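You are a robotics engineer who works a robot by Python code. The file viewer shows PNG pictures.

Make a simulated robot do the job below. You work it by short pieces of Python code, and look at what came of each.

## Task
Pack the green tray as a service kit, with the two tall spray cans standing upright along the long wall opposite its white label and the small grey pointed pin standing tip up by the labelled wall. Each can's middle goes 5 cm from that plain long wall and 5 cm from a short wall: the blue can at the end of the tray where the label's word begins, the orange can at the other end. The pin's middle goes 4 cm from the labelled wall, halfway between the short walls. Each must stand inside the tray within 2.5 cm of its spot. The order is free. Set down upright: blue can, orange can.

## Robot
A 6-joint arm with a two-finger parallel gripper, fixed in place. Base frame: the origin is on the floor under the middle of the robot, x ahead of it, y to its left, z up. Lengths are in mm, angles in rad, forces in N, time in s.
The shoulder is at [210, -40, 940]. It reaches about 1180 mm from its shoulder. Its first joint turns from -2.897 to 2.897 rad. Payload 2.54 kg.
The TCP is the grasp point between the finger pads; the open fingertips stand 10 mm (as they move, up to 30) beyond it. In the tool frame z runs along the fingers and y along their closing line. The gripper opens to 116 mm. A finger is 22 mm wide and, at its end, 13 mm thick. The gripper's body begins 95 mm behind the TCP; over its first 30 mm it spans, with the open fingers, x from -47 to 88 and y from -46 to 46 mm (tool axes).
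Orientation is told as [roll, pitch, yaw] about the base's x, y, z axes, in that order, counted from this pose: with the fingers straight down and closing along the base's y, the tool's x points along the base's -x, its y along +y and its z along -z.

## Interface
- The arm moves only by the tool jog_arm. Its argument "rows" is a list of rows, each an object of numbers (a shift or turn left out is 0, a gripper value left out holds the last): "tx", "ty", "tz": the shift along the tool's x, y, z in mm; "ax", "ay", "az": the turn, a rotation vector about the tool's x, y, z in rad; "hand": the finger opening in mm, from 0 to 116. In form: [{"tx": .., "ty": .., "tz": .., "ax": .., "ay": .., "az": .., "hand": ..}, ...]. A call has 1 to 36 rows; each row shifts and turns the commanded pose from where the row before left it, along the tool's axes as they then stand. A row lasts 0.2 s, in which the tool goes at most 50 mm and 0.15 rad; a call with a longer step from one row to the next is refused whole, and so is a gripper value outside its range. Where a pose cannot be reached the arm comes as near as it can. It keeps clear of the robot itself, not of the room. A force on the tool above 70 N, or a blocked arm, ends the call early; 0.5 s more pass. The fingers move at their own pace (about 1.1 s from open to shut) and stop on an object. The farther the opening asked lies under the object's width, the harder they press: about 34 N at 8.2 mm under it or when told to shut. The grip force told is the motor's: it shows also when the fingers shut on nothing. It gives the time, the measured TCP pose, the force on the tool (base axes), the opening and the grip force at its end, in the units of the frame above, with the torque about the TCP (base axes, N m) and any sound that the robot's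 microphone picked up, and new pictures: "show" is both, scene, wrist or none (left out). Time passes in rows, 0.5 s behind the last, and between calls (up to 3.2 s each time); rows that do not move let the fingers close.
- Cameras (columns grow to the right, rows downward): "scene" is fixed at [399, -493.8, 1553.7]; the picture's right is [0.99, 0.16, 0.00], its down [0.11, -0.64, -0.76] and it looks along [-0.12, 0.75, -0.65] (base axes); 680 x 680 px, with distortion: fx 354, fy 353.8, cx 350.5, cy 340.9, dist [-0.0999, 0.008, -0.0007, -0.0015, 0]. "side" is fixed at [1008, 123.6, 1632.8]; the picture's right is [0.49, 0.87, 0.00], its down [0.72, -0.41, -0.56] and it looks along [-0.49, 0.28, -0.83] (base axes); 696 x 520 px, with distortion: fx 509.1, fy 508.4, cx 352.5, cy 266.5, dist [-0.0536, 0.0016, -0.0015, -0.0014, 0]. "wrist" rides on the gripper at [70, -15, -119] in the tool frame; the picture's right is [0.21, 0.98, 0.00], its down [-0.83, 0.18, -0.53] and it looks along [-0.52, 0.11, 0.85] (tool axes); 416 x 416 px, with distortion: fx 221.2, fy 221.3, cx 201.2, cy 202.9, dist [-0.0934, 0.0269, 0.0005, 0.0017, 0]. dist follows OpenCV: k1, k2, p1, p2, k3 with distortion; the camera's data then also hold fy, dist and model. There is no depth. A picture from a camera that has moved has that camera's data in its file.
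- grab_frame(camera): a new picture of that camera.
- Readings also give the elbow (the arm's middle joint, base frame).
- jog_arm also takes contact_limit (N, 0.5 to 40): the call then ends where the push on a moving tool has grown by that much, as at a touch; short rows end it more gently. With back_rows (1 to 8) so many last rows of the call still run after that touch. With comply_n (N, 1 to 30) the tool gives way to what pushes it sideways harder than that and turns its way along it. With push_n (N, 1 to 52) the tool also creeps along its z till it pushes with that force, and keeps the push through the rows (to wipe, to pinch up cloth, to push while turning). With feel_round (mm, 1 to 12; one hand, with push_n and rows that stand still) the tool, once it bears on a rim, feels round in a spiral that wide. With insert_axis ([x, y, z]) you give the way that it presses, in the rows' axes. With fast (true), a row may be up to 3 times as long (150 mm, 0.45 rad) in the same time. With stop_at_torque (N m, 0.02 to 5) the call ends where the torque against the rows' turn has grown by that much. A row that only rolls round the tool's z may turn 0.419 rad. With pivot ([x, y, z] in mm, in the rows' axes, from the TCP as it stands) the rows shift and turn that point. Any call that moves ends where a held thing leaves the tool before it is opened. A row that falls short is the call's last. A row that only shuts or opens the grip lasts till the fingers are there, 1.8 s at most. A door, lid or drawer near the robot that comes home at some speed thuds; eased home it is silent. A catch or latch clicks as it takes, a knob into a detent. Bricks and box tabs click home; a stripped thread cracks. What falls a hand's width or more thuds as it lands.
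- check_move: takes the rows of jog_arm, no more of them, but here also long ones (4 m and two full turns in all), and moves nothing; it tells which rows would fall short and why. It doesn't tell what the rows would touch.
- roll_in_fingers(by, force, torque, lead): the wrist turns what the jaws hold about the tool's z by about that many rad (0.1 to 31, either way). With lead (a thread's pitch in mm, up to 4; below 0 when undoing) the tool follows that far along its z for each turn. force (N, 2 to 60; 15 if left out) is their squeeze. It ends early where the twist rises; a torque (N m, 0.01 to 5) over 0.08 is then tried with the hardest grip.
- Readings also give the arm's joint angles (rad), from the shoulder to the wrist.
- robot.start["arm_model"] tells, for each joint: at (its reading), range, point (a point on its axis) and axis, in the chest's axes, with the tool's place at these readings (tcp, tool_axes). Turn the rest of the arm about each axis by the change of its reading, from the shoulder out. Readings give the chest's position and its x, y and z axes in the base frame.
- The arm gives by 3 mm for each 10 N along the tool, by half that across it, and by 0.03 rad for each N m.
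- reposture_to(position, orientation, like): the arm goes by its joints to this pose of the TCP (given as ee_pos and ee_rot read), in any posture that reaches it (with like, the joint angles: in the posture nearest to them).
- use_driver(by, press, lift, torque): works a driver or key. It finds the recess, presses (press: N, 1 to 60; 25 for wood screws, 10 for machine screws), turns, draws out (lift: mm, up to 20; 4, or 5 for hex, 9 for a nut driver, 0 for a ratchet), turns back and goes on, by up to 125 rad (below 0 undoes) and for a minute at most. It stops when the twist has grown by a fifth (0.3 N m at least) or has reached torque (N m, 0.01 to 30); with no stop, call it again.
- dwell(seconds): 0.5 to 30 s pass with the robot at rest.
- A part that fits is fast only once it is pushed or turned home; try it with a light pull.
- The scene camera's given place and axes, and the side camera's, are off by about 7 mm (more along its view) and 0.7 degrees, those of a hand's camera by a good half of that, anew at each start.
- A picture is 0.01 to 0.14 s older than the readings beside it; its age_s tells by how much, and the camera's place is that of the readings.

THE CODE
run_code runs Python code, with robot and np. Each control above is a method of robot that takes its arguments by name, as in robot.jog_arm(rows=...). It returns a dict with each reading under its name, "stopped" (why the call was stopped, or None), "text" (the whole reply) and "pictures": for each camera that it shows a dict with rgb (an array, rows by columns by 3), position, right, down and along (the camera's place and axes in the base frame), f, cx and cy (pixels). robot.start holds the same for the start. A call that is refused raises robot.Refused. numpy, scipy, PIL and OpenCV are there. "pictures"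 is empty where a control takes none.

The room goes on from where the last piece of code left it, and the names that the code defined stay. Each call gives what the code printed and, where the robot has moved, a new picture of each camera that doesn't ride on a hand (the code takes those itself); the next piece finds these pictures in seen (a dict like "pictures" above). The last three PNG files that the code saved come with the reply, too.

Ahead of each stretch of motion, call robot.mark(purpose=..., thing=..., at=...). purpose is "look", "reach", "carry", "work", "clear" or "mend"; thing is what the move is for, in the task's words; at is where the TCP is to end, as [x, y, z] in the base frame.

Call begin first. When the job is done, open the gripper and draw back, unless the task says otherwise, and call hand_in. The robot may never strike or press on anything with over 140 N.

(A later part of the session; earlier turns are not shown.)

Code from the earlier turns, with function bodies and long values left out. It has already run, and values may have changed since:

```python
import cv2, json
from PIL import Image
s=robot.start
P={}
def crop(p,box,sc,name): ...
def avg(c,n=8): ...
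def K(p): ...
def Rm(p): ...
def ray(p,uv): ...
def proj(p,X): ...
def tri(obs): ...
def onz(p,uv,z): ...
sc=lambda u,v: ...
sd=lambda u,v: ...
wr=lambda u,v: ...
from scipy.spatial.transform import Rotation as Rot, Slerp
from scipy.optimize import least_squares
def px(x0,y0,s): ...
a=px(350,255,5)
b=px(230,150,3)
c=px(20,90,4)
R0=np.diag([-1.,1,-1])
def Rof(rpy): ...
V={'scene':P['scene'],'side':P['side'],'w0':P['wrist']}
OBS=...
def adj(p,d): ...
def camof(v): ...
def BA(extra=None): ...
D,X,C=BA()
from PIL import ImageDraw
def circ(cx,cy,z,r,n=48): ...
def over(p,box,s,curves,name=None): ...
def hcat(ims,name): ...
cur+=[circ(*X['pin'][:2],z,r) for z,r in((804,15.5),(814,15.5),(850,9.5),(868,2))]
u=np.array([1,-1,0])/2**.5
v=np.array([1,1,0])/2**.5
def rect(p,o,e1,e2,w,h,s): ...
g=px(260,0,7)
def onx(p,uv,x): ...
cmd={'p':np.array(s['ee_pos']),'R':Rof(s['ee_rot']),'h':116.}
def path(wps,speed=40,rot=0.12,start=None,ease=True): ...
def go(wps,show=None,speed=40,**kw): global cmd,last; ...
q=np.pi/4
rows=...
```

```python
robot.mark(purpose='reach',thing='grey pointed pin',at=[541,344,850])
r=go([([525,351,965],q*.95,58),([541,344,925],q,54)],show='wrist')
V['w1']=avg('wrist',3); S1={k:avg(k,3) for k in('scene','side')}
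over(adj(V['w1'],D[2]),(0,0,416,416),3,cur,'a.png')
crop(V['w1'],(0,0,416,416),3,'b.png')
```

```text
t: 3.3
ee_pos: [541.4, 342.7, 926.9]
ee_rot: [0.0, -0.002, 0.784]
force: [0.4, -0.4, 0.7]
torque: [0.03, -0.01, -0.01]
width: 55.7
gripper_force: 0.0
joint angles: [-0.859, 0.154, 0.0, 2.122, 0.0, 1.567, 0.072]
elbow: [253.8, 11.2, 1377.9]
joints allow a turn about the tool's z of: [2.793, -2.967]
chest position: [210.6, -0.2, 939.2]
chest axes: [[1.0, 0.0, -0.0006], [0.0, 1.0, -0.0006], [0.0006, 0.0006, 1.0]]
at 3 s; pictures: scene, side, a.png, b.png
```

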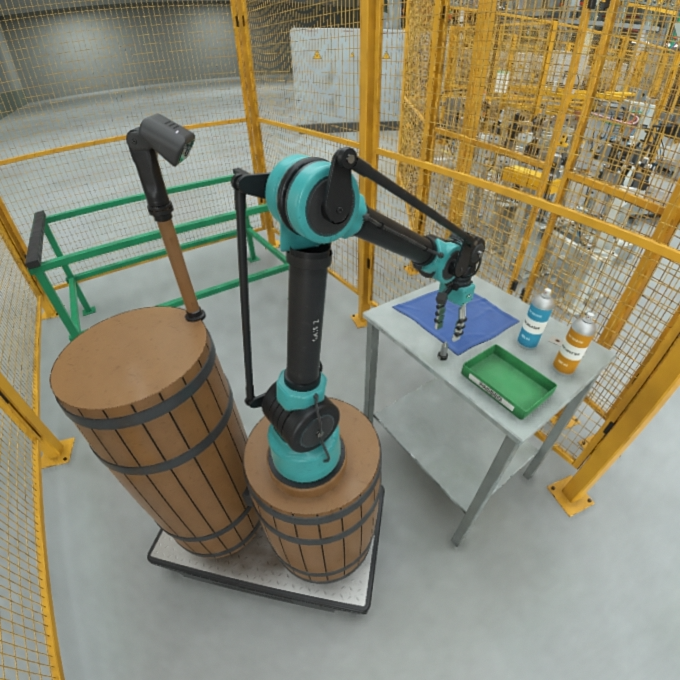

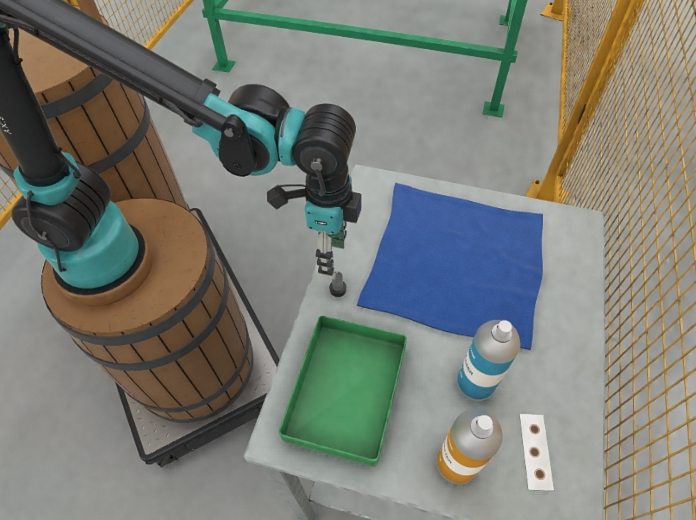

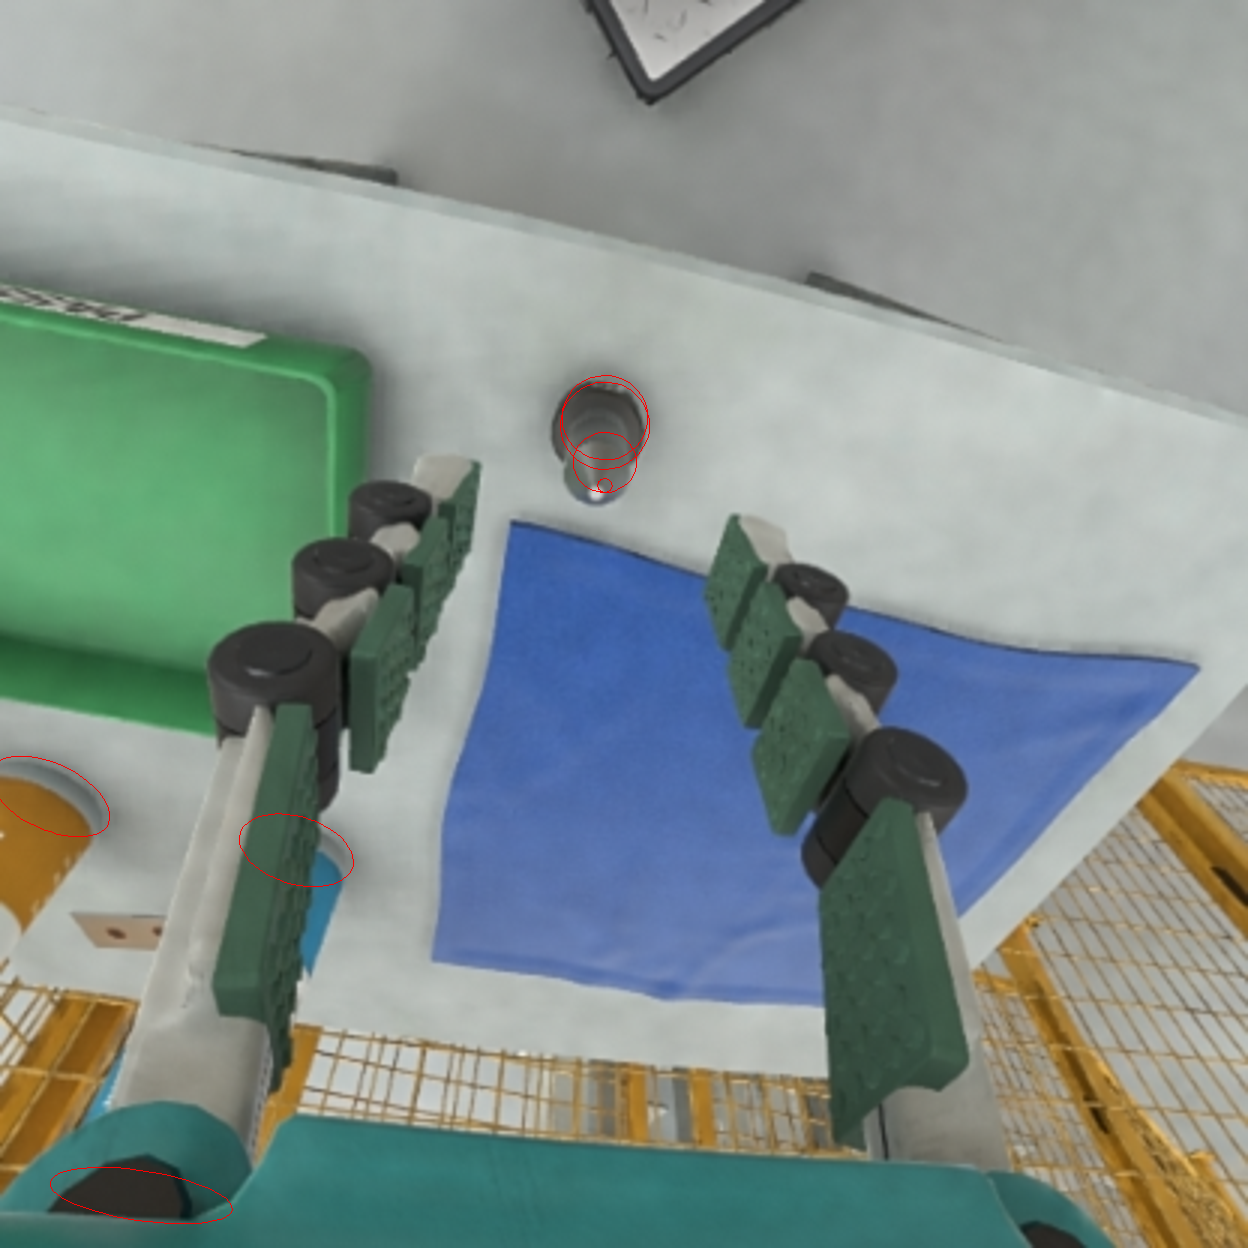

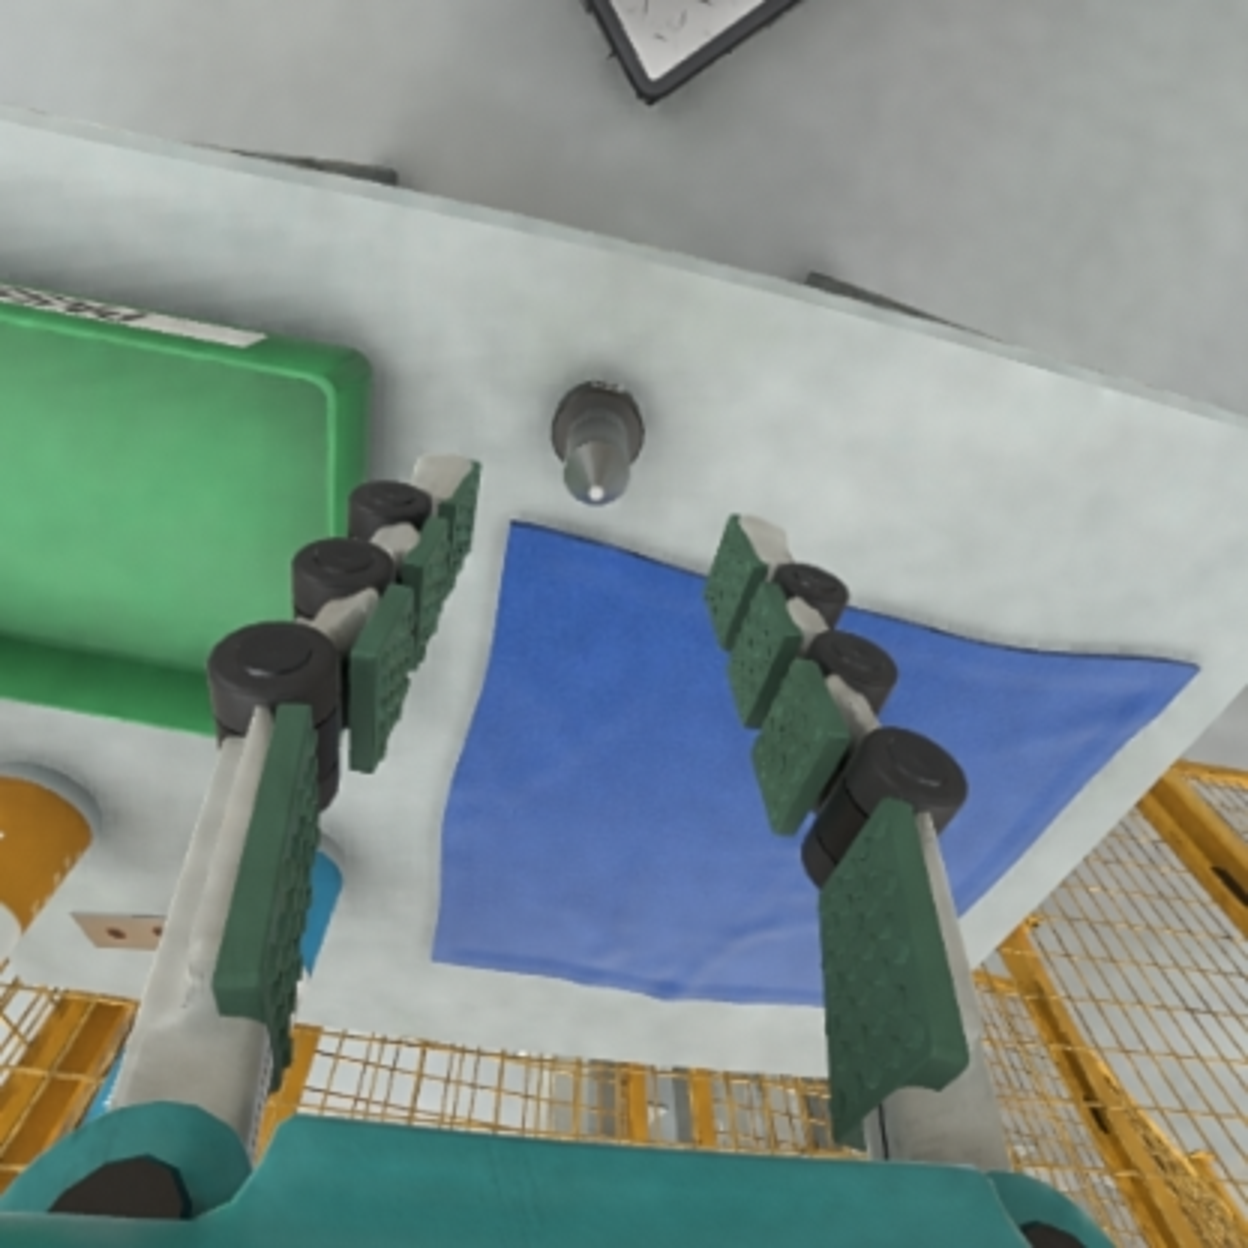

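```python
w=px(0,0,3)
OBS['pin']['w1']=w(596,492); OBS['cl1']['w1']=w(510,520); OBS['cl2']['w1']=w(432,961); OBS['cl4']['w1']=w(1201,665); OBS['A']['w1']=w(328,381)
p1,R1=np.array(r['ee_pos']),Rof(r['ee_rot']); p0,Rs0=np.array(s['ee_pos']),Rof(s['ee_rot'])
def ontoolx(p,uv,pp,R,x=11):
    o,d=ray(p,uv); o=R.T@(o-pp); d=R.T@d; return o+d*(x-o[0])/d[0]
def tips(C): return [ontoolx(C['w0'],c(331,260),p0,Rs0),ontoolx(C['w0'],c(1097,416),p0,Rs0),ontoolx(C['w1'],w(481,462),p1,R1),ontoolx(C['w1'],w(731,514),p1,R1)]
def extra(C,X):
    t=tips(C); return [(t[0][1]+t[1][1])/2/.7,(t[2][1]+t[3][1])/2/.7]
print(tips(V))
D,X,C=BA(extra); print(tips(C))
for m,n in('AB','BC','CD','DA'): d=X[n]-X[m]; print(m,n,np.linalg.norm(d),np.degrees(np.arctan2(d[1],d[0])))
zt=np.mean([X[k][2] for k in('t1','t2','t3')]); print(zt)
cur=[circ(*X[n][:2],zt+z,r_) for n in('blue','orange') for z,r_ in((0,33),(161,33),(210,8))]
cur+=[circ(*X['pin'][:2],zt+z,r_) for z,r_ in((0,16),(10,16),(50,10),(64,2))]
over(C['w1'],(0,80,260,320),5,cur,'a.png')
rect(C['w1'],X['A']-2*v,u,np.array([0,0,-1.]),215,45,5).save('b.png')
```

```text
[array([ 11. , -67.5,  14.3]), array([11. , 63.4, 12.9]), array([ 11. , -32.9,  34.6]), array([11. , 30. , 34.2])]
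A [597.3 280.8 842.2] {'scene': array([-1. ,  0.5]), 'side': array([-0.,  0.]), 'w0': array([ 0.4, -0.4]), 'w1': array([-0.1,  0.1])}
B [705.8 389.1 842. ] {'scene': array([-0. , -0.1]), 'side': array([-0.1,  0.2]), 'w0': array([ 0.1, -0.1])}
C [856.4 238.3 841.5] {'scene': array([ 0. , -0.1]), 'side': array([-0.1, -0.1]), 'w0': array([0. , 0.3])}
D [747.3 130.3 841.6] {'scene': array([ 0.3, -0.2]), 'side': array([ 0., -0.]), 'w0': array([-0.3, -0. ])}
pin [543.4 345.  867.7] {'scene': array([0.3, 0.3]), 'side': array([0.2, 0. ]), 'w0': array([-0.1,  0.6]), 'w1': array([ 0.2, -0.2])}
blue [ 826.3  457.6 1014.9] {'scene': array([0.1, 0.1]), 'side': array([ 0. , -0.1])}
orange [ 917.9  351.7 1015.2] {'scene': array([0.1, 0.1]), 'side': array([ 0. , -0.1])}
cl1 [592.  357.8 807.1] {'scene': array([-0.2,  0.3]), 'side': array([-0.1,  0.2]), 'w0': array([0.2, 0.1]), 'w1': array([0.1, 0.1])}
cl2 [826.9 581.  806.5] {'scene': array([-0.,  0.]), 'side': array([ 0.4, -0.2]), 'w0': array([-0.4,  0.1]), 'w1': array([ 0. , -0.9])}
cl3 [599.6 811.3 806.8] {'scene': array([-0.3,  0.5]), 'side': array([0.1, 0.2]), 'w0': array([0.1, 0. ])}
cl4 [364.  588.6 806.3] {'scene': array([-0.2, -0. ]), 'side': array([-0.3,  0.2]), 'w0': array([0.4, 0.3]), 'w1': array([-0. , -0.1])}
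t1 [264.  544.1 802.3] {'scene': array([ 0.1, -0.9]), 'side': array([ 0.2, -0.4]), 'w0': array([-0.4, -0. ])}
t2 [658.3 929.9 805.2] {'scene': array([ 0.1, -0.5]), 'side': array([-0.1,  0.1])}
t3 [739.3  64.7 804.3] {'scene': array([ 0.2, -0.4]), 'side': array([-0.2, -0. ])}
[[1.1, 0.15, -3.07, 0.02, 0.46, 0.11], [-1.98, -3.62, -0.91, 0.1, 0.41, -0.66], [1.68, 0.75, 7.1, 0.22, -0.05, 0.12]] 18.92564302656518
[array([ 11. , -60.8,   9.6]), array([11. , 60.6,  8.9]), array([ 11. , -28.8,  28.3]), array([11. , 29.4, 28.3])]
A B 153.2955314091062 44.93815569228132
B C 213.0868790150597 -45.05062680277448
C D 153.47174164156306 -135.27941053863006
D A 212.5045243052388 134.90216246928063
803.9331632992374
at 3 s; pictures: a.png, b.png
```

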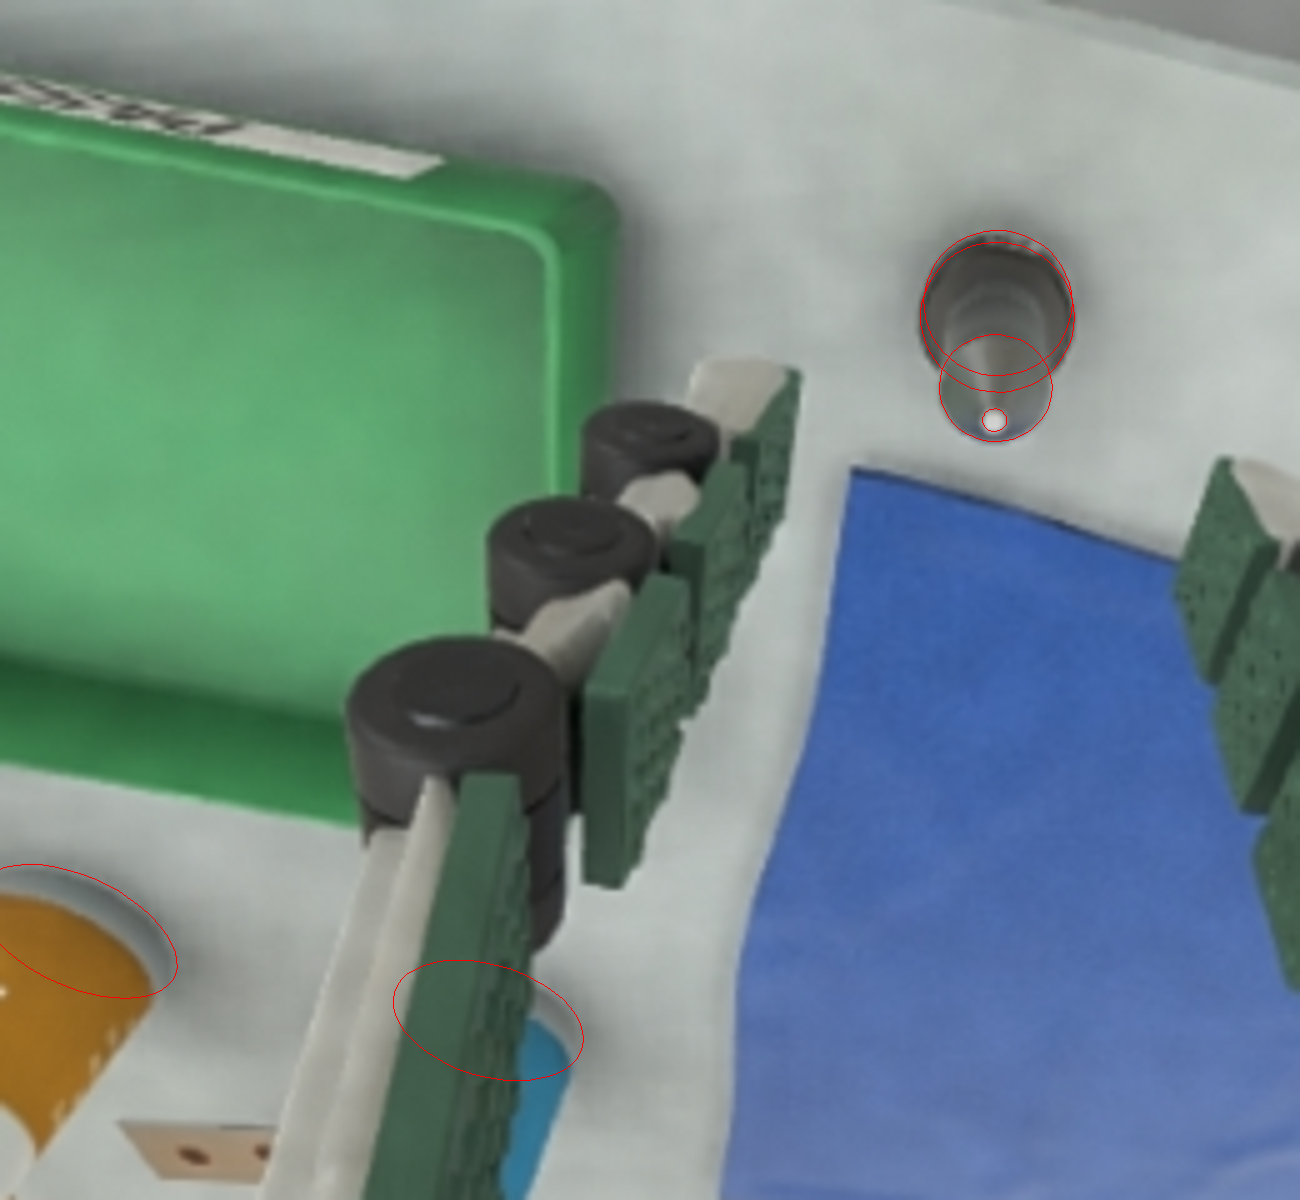

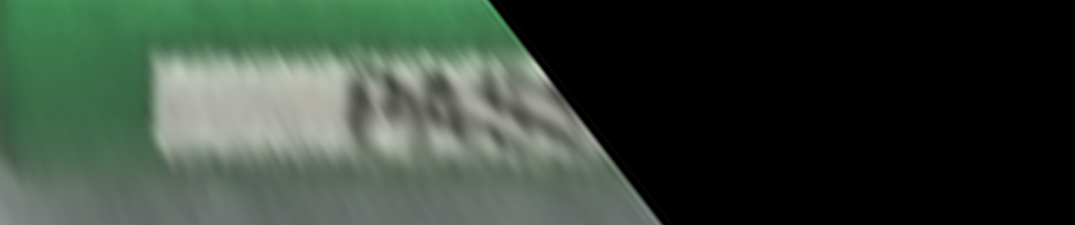

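```python
robot.mark(purpose='reach',thing='grey pointed pin',at=[543.4,345,852])
def go(wps,show=None,speed=40,tail=(),**kw):
    global cmd,last
    rows,end=path(wps,speed) if wps else ([],dict(cmd))
    for h in tail: rows.append({'hand':float(h)}); end['h']=float(h)
    if show: kw['show']=show
    last=robot.jog_arm(rows=rows,**kw); print(last['text'])
    cmd=end
    if last['stopped']: cmd={'p':np.array(last['ee_pos']),'R':Rof(last['ee_rot']),'h':end['h']}
    return last
r=go([([543,346.2,895],q,48),([543,346.2,850.5],q,44)],speed=25,tail=(44,14,14),show='wrist')
crop(r['pictures']['wrist'],(0,0,416,416),3,'a.png')
hcat([over(avg('scene',1),(410,290,490,380),8,[]),over(avg('side',1),(295,220,375,320),8,[])],'b.png')
```

```text
t: 5.5
ee_pos: [542.2, 344.2, 852.5]
ee_rot: [0.001, 0.002, 0.786]
force: [-0.1, -0.3, 0.1]
mean force: [0.19, -0.08, -0.06]
torque: [0.03, 0.04, 0.0]
width: 13.8
gripper_force: 0.1
joint angles: [-0.857, 0.272, 0.0, 2.327, 0.002, 1.571, 0.072]
elbow: [288.4, 48.9, 1370.3]
joints allow a turn about the tool's z of: [2.793, -2.967]
chest position: [210.6, -0.1, 939.2]
chest axes: [[1.0, 0.0, -0.0007], [0.0, 1.0, -0.0007], [0.0007, 0.0007, 1.0]]
at 6 s; pictures: scene, side, a.png, b.png
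```

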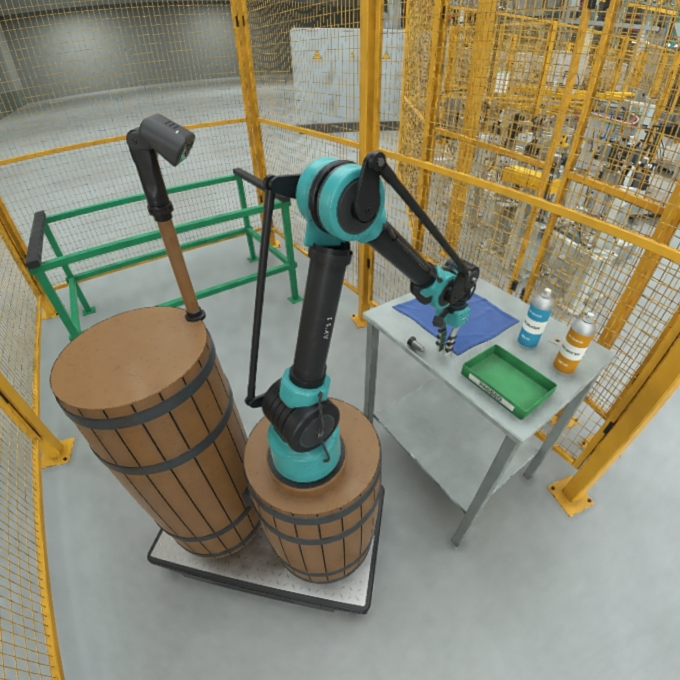

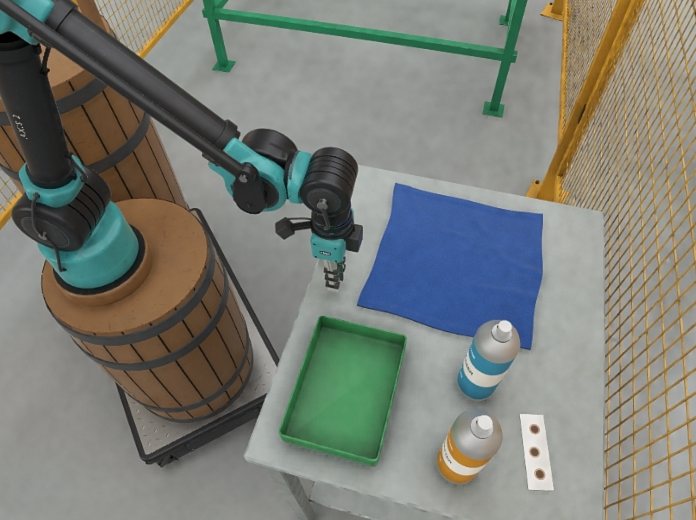

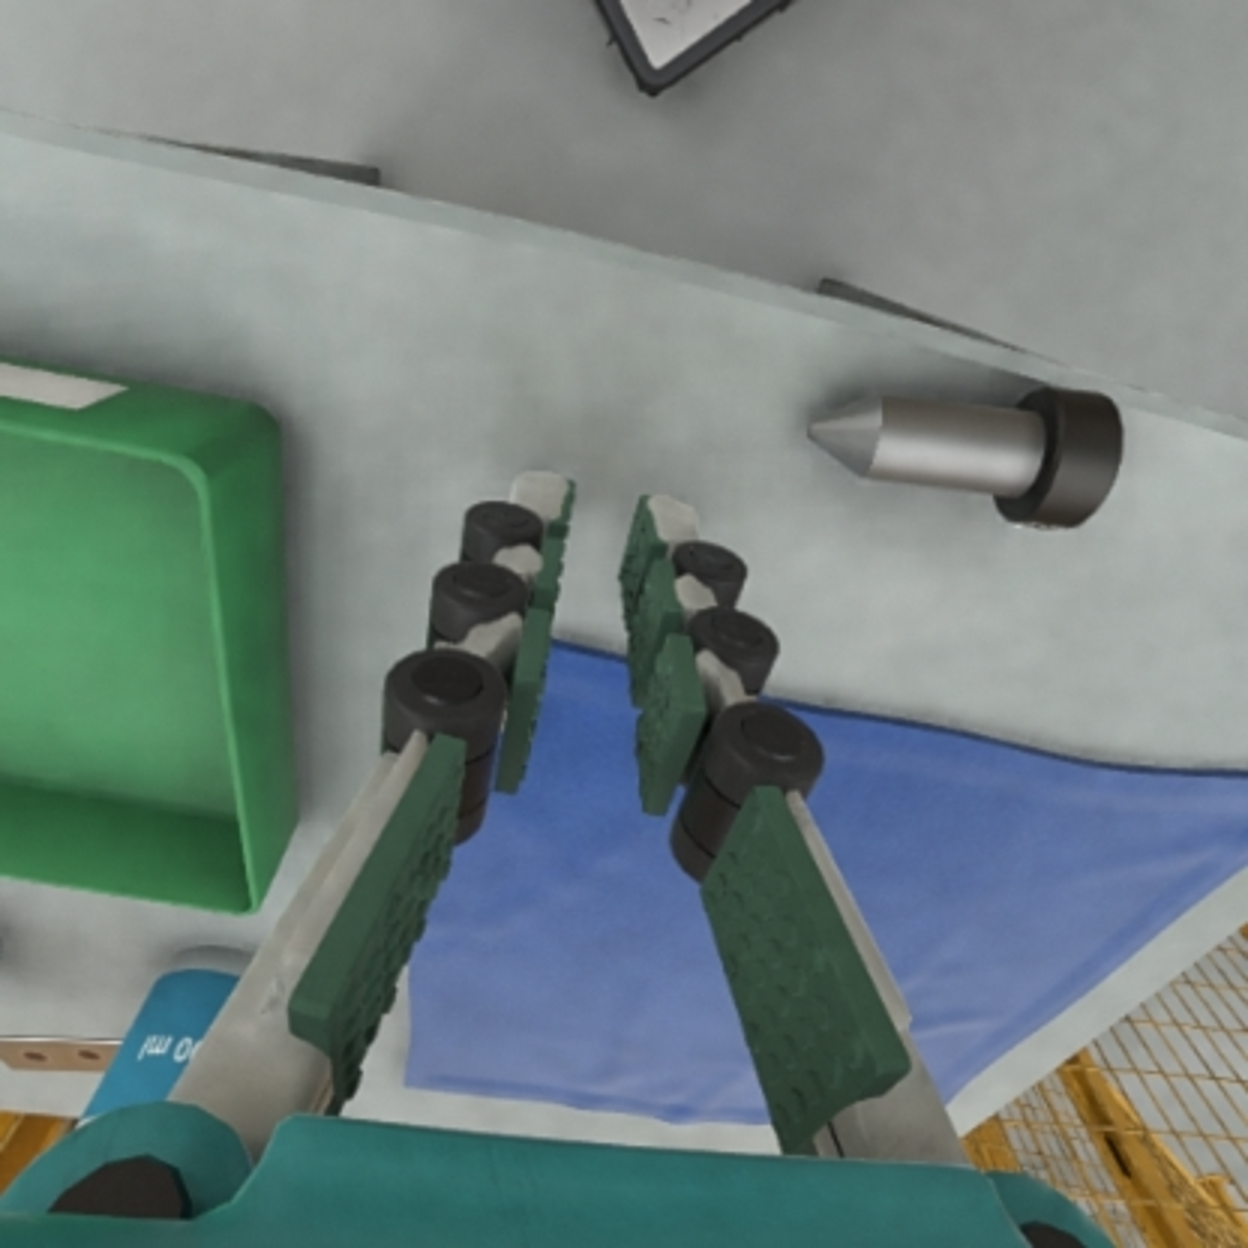

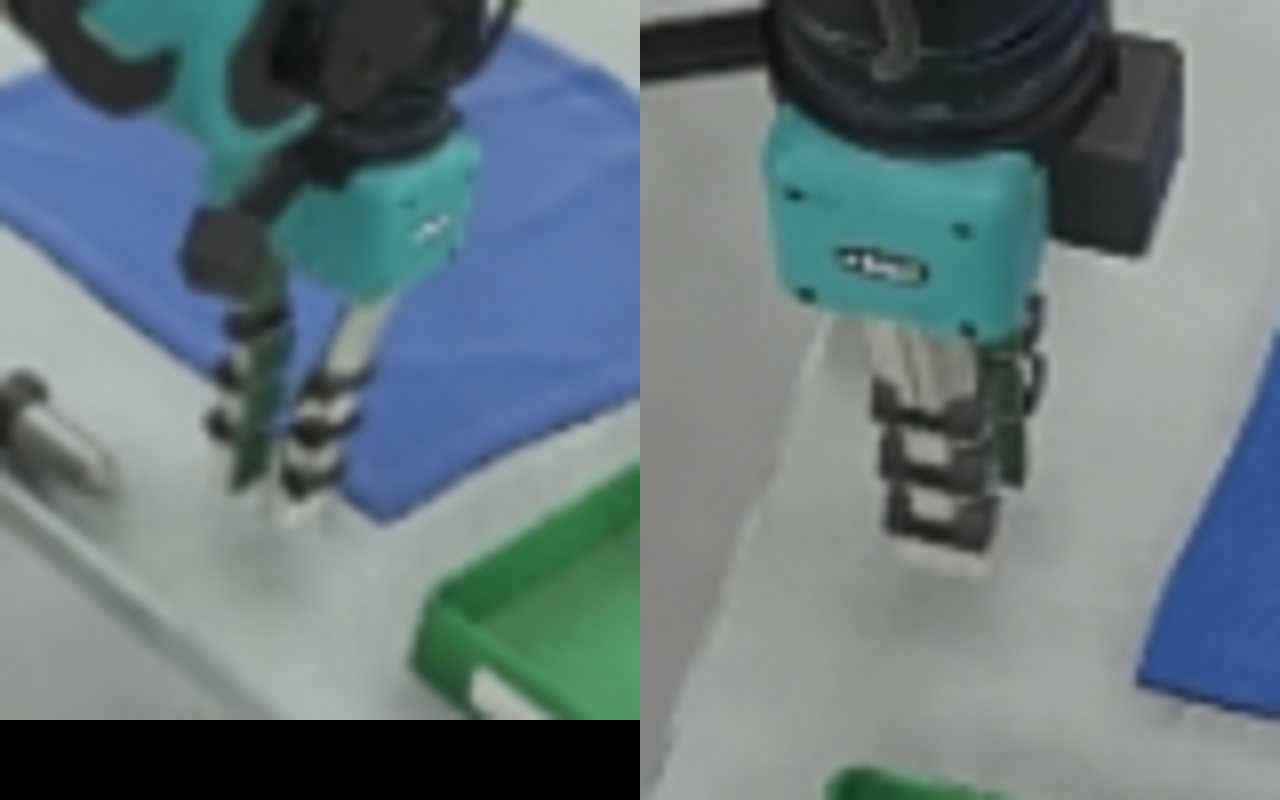

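```python
V['w2']=avg('wrist',4); p2,R2=np.array(r['ee_pos']),Rof(r['ee_rot'])
S2={k:avg(k,4) for k in('scene','side')}
print(robot.grab_frame(camera='wrist')['text'])
crop(V['w2'],(0,0,416,416),3,'a.png')
crop(V['w2'],(250,90,400,200),8,'c.png')
hcat([over(S2['scene'],(390,310,470,380),10,[]),over(S2['side'],(295,220,375,320),8,[])],'b.png')
```

```text
taken
at 6 s; pictures: a.png, c.png, b.png
```

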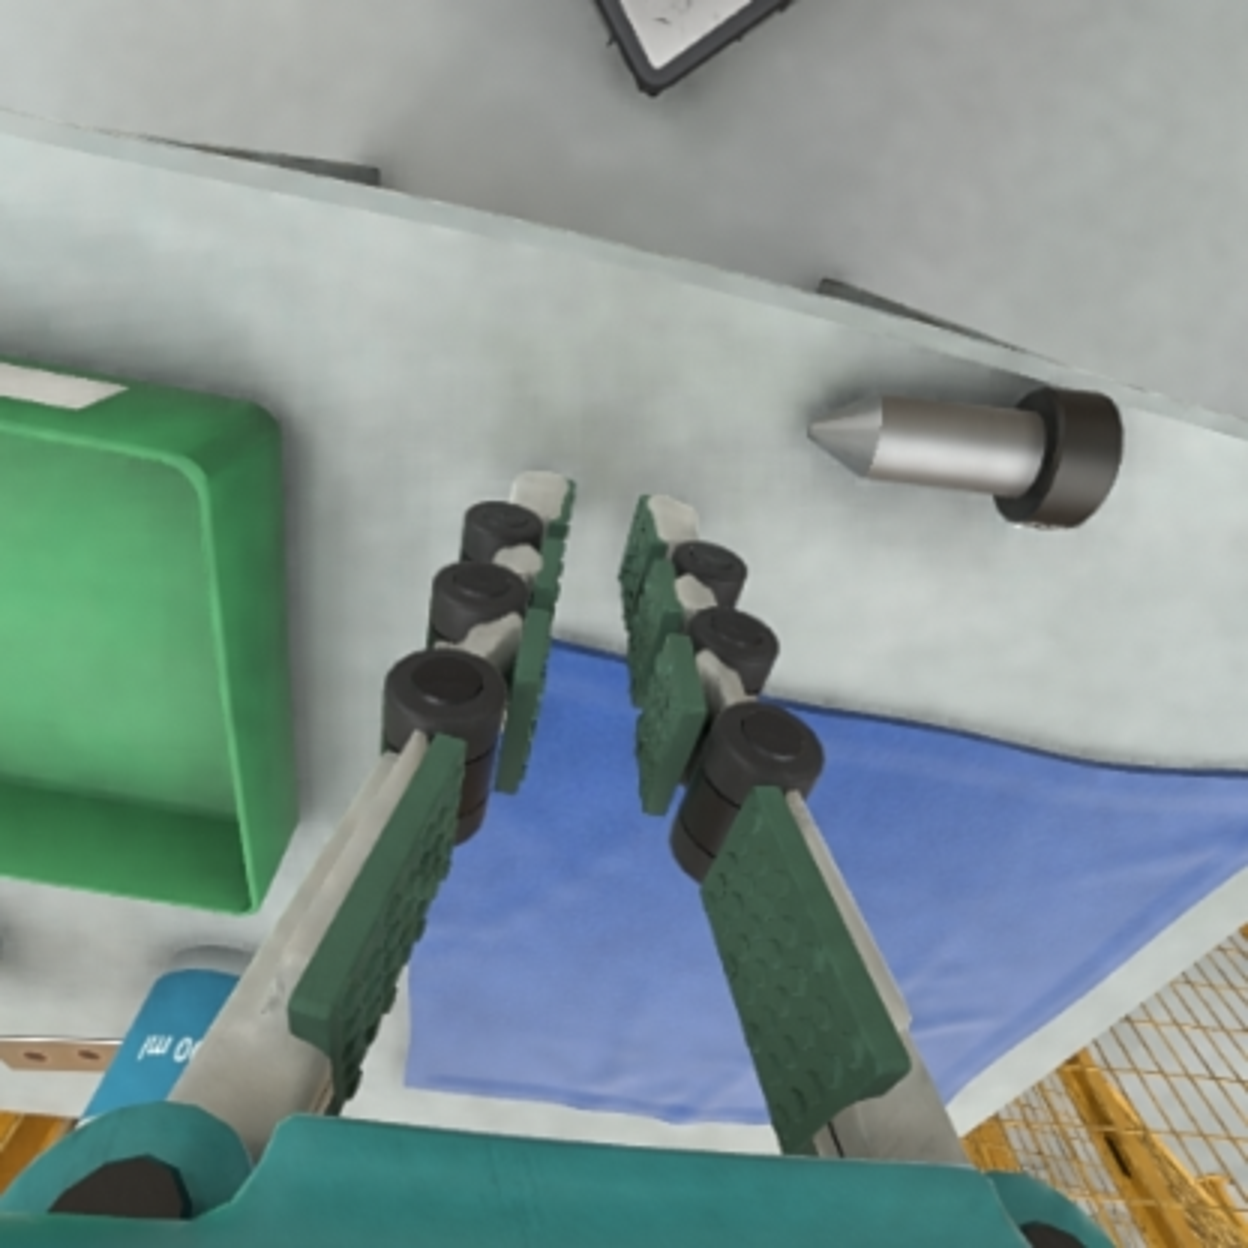

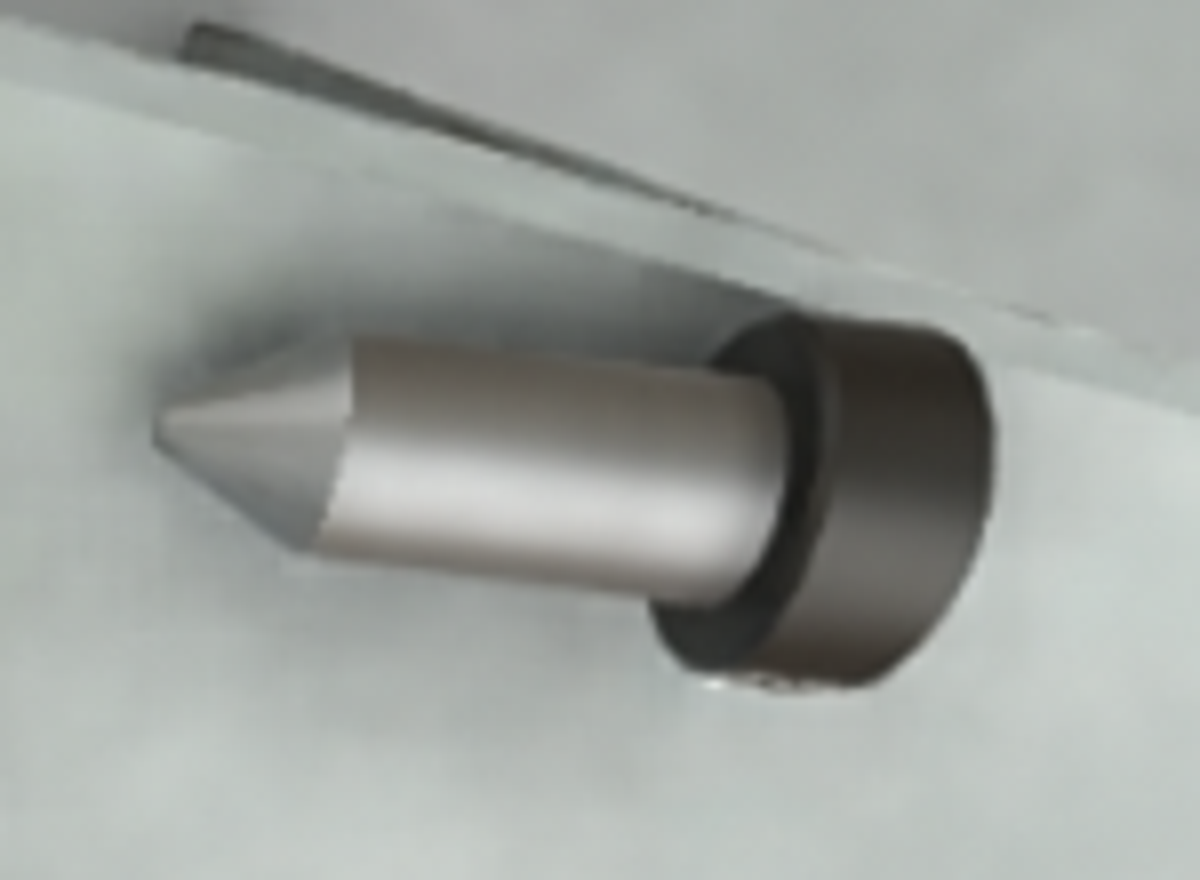

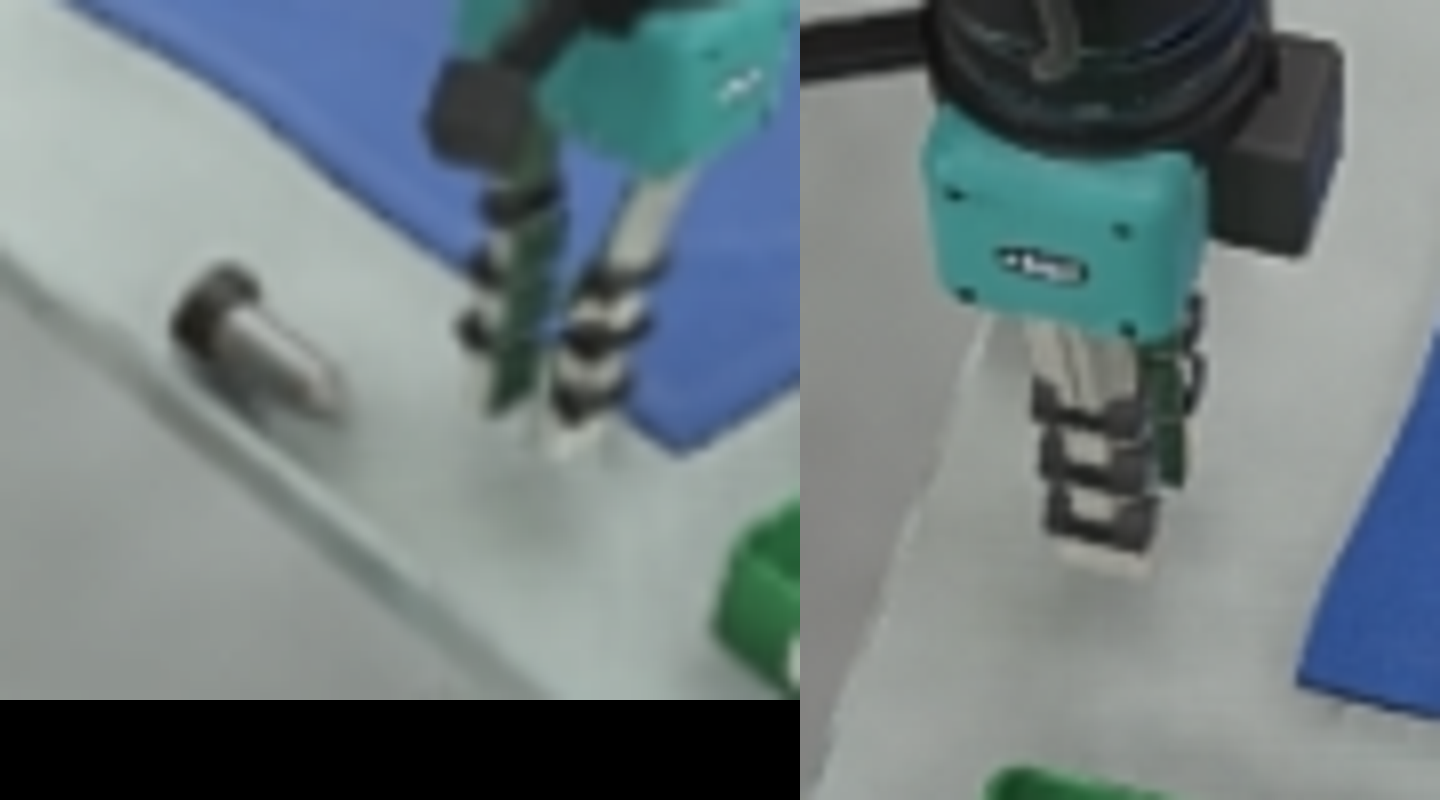

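```python
OBS['cl2']['w2']=w(405,1086); OBS['A']['w2']=w(194,471); OBS['B']['w2']=w(252,910)
D,X,C=BA(extra); zt=804.
print(tips(C),[ontoolx(C['w2'],w(*uv),p2,R2) for uv in((577,481),(640,494))])
k=px(250,90,8)
# silhouette fit
sh=[k(360,337),k(550,355),k(740,374),k(320,557),k(500,580),k(680,604)]
co=[k(820,316),k(920,324),k(740,686),k(850,691)]
def pinpose(x):
    az,ti=x[3:5]; return x[:3],np.array([np.cos(az)*np.cos(ti),np.sin(az)*np.cos(ti),-np.sin(ti)])
def ring(B,A_,s_,r_,n=360):
    e1=np.cross(A_,[0.01,0.02,1]);e1/=np.linalg.norm(e1);e2=np.cross(A_,e1);t=np.linspace(0,2*np.pi,n)[:,None]
    return B+s_*A_+r_*(np.cos(t)*e1+np.sin(t)*e2)
def res(x):
    B,A_=pinpose(x); rs,rc,hc,hs,L=x[5:]; o=[]; p=C['w2']
    for pts_,rr in((sh,rs),(co,rc)):
        for uv in pts_:
            oo,d=ray(p,uv); n=np.cross(d,A_); n/=np.linalg.norm(n); o.append((abs((B-oo)@n)-rr)/.3)
    o+=list((proj(p,B+L*A_)[0]-k(156,428))/.4)
    for s_,rr,pts_ in((hs,rs,[k(351,400),k(338,480)]),(hc,rs,[k(790,450),k(765,550)]),(hc,rc,[k(832,420),k(812,550)]),(0,rc,[k(997,450),k(965,580)])):
        m=proj(p,ring(B,A_,s_,rr,1500))
        for uv in pts_: o.append(np.linalg.norm(m-uv,axis=1).min()/.5)
    ti=x[4]
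    o+=[(B[2]-hc*np.sin(ti)-rc*np.cos(ti)-zt)/.3,(B[2]-hs*np.sin(ti)-rs*np.cos(ti)-zt)/.3]
    return o
B0=onz(C['w2'],k(880,500),822)
so=least_squares(res,np.r_[B0,-.6,.15,10,16,13,50,64],x_scale=[1,1,1,.02,.02,1,1,1,1,1],diff_step=None)
xp=so.x; print(xp.round(3).tolist(),so.cost); PB,PA=pinpose(xp)
curp=[ring(PB,PA,s_,r_) for s_,r_ in((0,xp[6]),(xp[7],xp[6]),(xp[7],xp[5]),(xp[8],xp[5]),(xp[9],1.5))]
over(C['w2'],(250,90,400,200),8,curp,'a.png'); over(adj(S2['scene'],D[0]),(390,310,470,380),10,curp,'b.png')
print('edge dist',(PB-onz(C['w2'],k(700,275),zt))@v, 'A rel',(X['A']-PB)@u,(X['A']-PB)@v)
```

```text
A [597.4 281.9 843.2] {'scene': array([-0.9,  0.4]), 'side': array([ 0.2, -0. ]), 'w0': array([ 0.6, -0.3]), 'w1': array([0.4, 1.6]), 'w2': array([-0.4, -0.5])}
B [705.5 389.9 843.1] {'scene': array([-0.1, -0.1]), 'side': array([0. , 0.2]), 'w0': array([ 0.3, -0.2]), 'w2': array([-0.1, -0. ])}
C [856.  238.9 842.7] {'scene': array([-0. , -0.1]), 'side': array([-0.2, -0.1]), 'w0': array([0.1, 0.3])}
D [747.2 131.1 842.6] {'scene': array([ 0.3, -0.2]), 'side': array([ 0., -0.]), 'w0': array([-0.2,  0.1])}
pin [543.2 345.1 868.4] {'scene': array([0.2, 0.6]), 'side': array([0. , 0.2]), 'w0': array([-0.3,  0.4]), 'w1': array([0.4, 0. ])}
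blue [ 825.8  457.9 1016.4] {'scene': array([0.1, 0.2]), 'side': array([ 0. , -0.1])}
orange [ 917.4  352.  1016.6] {'scene': array([0.1, 0.1]), 'side': array([ 0. , -0.1])}
cl1 [591.8 358.  808.2] {'scene': array([-0.2,  0.4]), 'side': array([-0.4,  0.3]), 'w0': array([ 0., -0.]), 'w1': array([0.1, 0.3])}
cl2 [826.3 581.6 808.7] {'scene': array([-0. , -0.1]), 'side': array([ 0.5, -0.3]), 'w0': array([-0.3,  0.1]), 'w1': array([ 0.3, -0.3]), 'w2': array([-0.4, -0.2])}
cl3 [599.4 811.4 809.2] {'scene': array([-0.2,  0.5]), 'side': array([0.1, 0.1]), 'w0': array([ 0.1, -0.1])}
cl4 [363.8 588.9 807.9] {'scene': array([-0.2, -0.1]), 'side': array([-0.3,  0.2]), 'w0': array([0.4, 0.2]), 'w1': array([-0.1, -0.1])}
t1 [264.1 544.5 803.8] {'scene': array([ 0.1, -0.9]), 'side': array([ 0.2, -0.5]), 'w0': array([-0.5, -0. ])}
t2 [657.7 930.7 807. ] {'scene': array([ 0. , -0.5]), 'side': array([-0.1,  0.1])}
t3 [739.2  65.6 805.5] {'scene': array([ 0.3, -0.5]), 'side': array([-0.2, -0. ])}
[[1.17, 0.34, -2.87, -0.05, 0.46, 0.16], [-2.86, -4.21, -0.99, 0.07, 0.33, -0.57], [1.36, 0.61, 6.22, 0.34, -0.16, 0.03]] 23.803210168871228
[array([ 11. , -61.2,   9.8]), array([11. , 60.8,  8.5]), array([ 11. , -29. ,  28.4]), array([11. , 29.6, 28.1])] [array([11. , -6.7, 27.7]), array([11. ,  7.9, 27.7])]
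[437.686, 390.553, 821.833, -0.614, 0.166, 9.809, 15.936, 12.954, 49.304, 63.504] 4.274142735668118
edge dist 13.049342555322658 A rel 189.76134132476162 36.05416752463942
at 6 s; pictures: a.png, b.png
```

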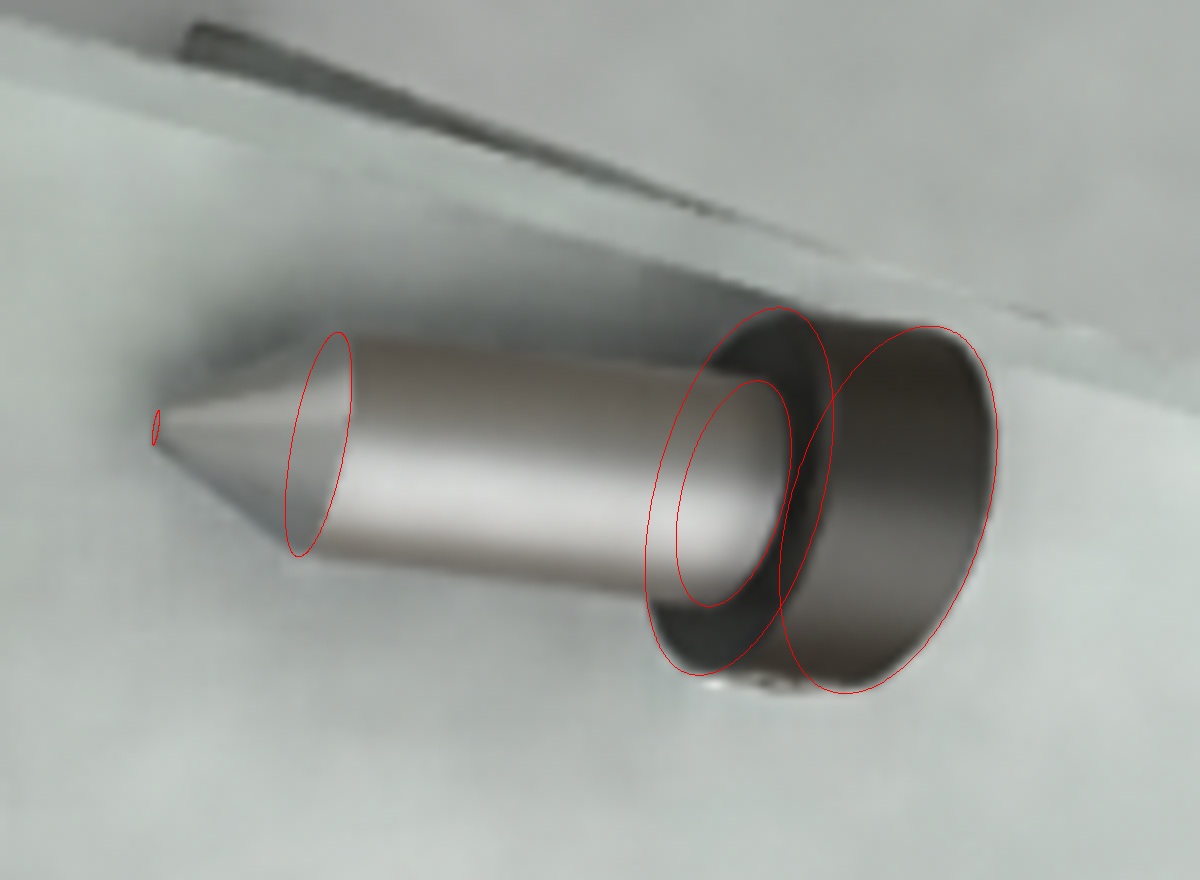

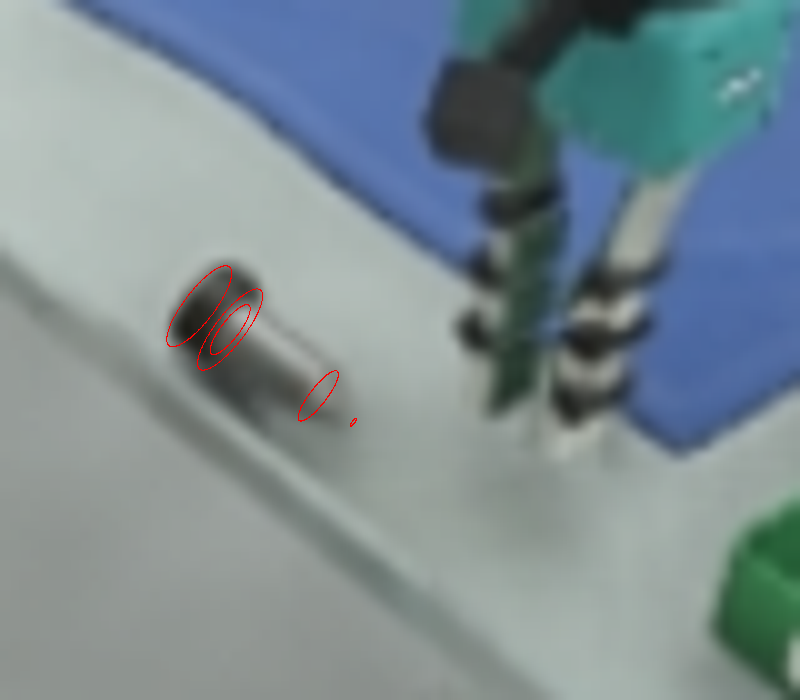

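```python
up=np.array([0,0,1.])
def Rt(yaw,th):
    ah=np.array([np.cos(yaw),np.sin(yaw),0]); z=-ah*np.sin(th)-up*np.cos(th); x=-ah*np.cos(th)+up*np.sin(th)
    return np.c_[x,np.cross(z,x),z]
th=np.radians(52); Rg=Rt(xp[3],th)
ah=np.array([np.cos(xp[3]),np.sin(xp[3]),0])
corner=PB+ah*33.; corner[2]=zt+3.5
Tg=corner+11*Rg[:,0]-28.5*Rg[:,2]
Pn=np.cross(PA,Rg[:,1]); 
for nm,pt in(('low',corner),('upper',corner+22*Rg[:,0])): print(nm,(pt-PB)@PA,(pt-PB)@Pn)
Tpre=Tg-25*Rg[:,2]+25*up; print(Tg,Tpre)
ctr=np.mean([X[n] for n in 'ABCD'],0); print(ctr)
Rp=Rt(q,th-np.pi/2-xp[4]); print(Rp@Rg.T@PA)
spot=ctr-37*v; spot[2]=zt+3
Tp=spot-Rp@Rg.T@(PB-Tg); print(spot,Tp)
mid=Slerp([0,1],Rot.from_matrix([cmd['R'],Rg]))
W1=[([538,346,880],mid(.12).as_matrix(),24),([515,352,895],mid(.6).as_matrix(),54),(Tpre,Rg,54)]
rows,e=path(W1); print(len(rows),robot.check_move(rows=rows)['text'])
def longrows(poses,st=None):
    st=st or cmd; p0,Ra=st['p'],st['R']; o=[]
    for p,R in poses:
        d=Ra.T@(p-p0); rv=Rot.from_matrix(Ra.T@R).as_rotvec(); o.append(dict(zip(['tx','ty','tz','ax','ay','az'],map(float,np.r_[d,rv])))); p0,Ra=np.array(p),R
    return o
poses=[(Tpre,Rg),(Tg,Rg),(Tg+70*up,Rg)]+[((Tg*(1-f)+Tp*f)+70*up,Rt(xp[3]*(1-f)+q*f,th-f*(np.pi/2+xp[4]))) for f in(.25,.5,.75,1)]+[(Tp,Rp),(Tp-50*Rp[:,2]+30*up,Rp)]
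print(robot.check_move(rows=longrows(poses))['text'])
```

```text
low 34.912289759000124 -8.693050648277124
upper 18.693514035720227 6.171380522741368
[477.5 362.5 833.7] [493.6 351.1 874.1]
[726.5 260.4 842.9]
[-0. -0.  1.]
[700.3 234.3 807. ] [686.4 220.3 853.1]
16 every row is in reach
every row is in reach
at 6 s; pictures: scene, side
```

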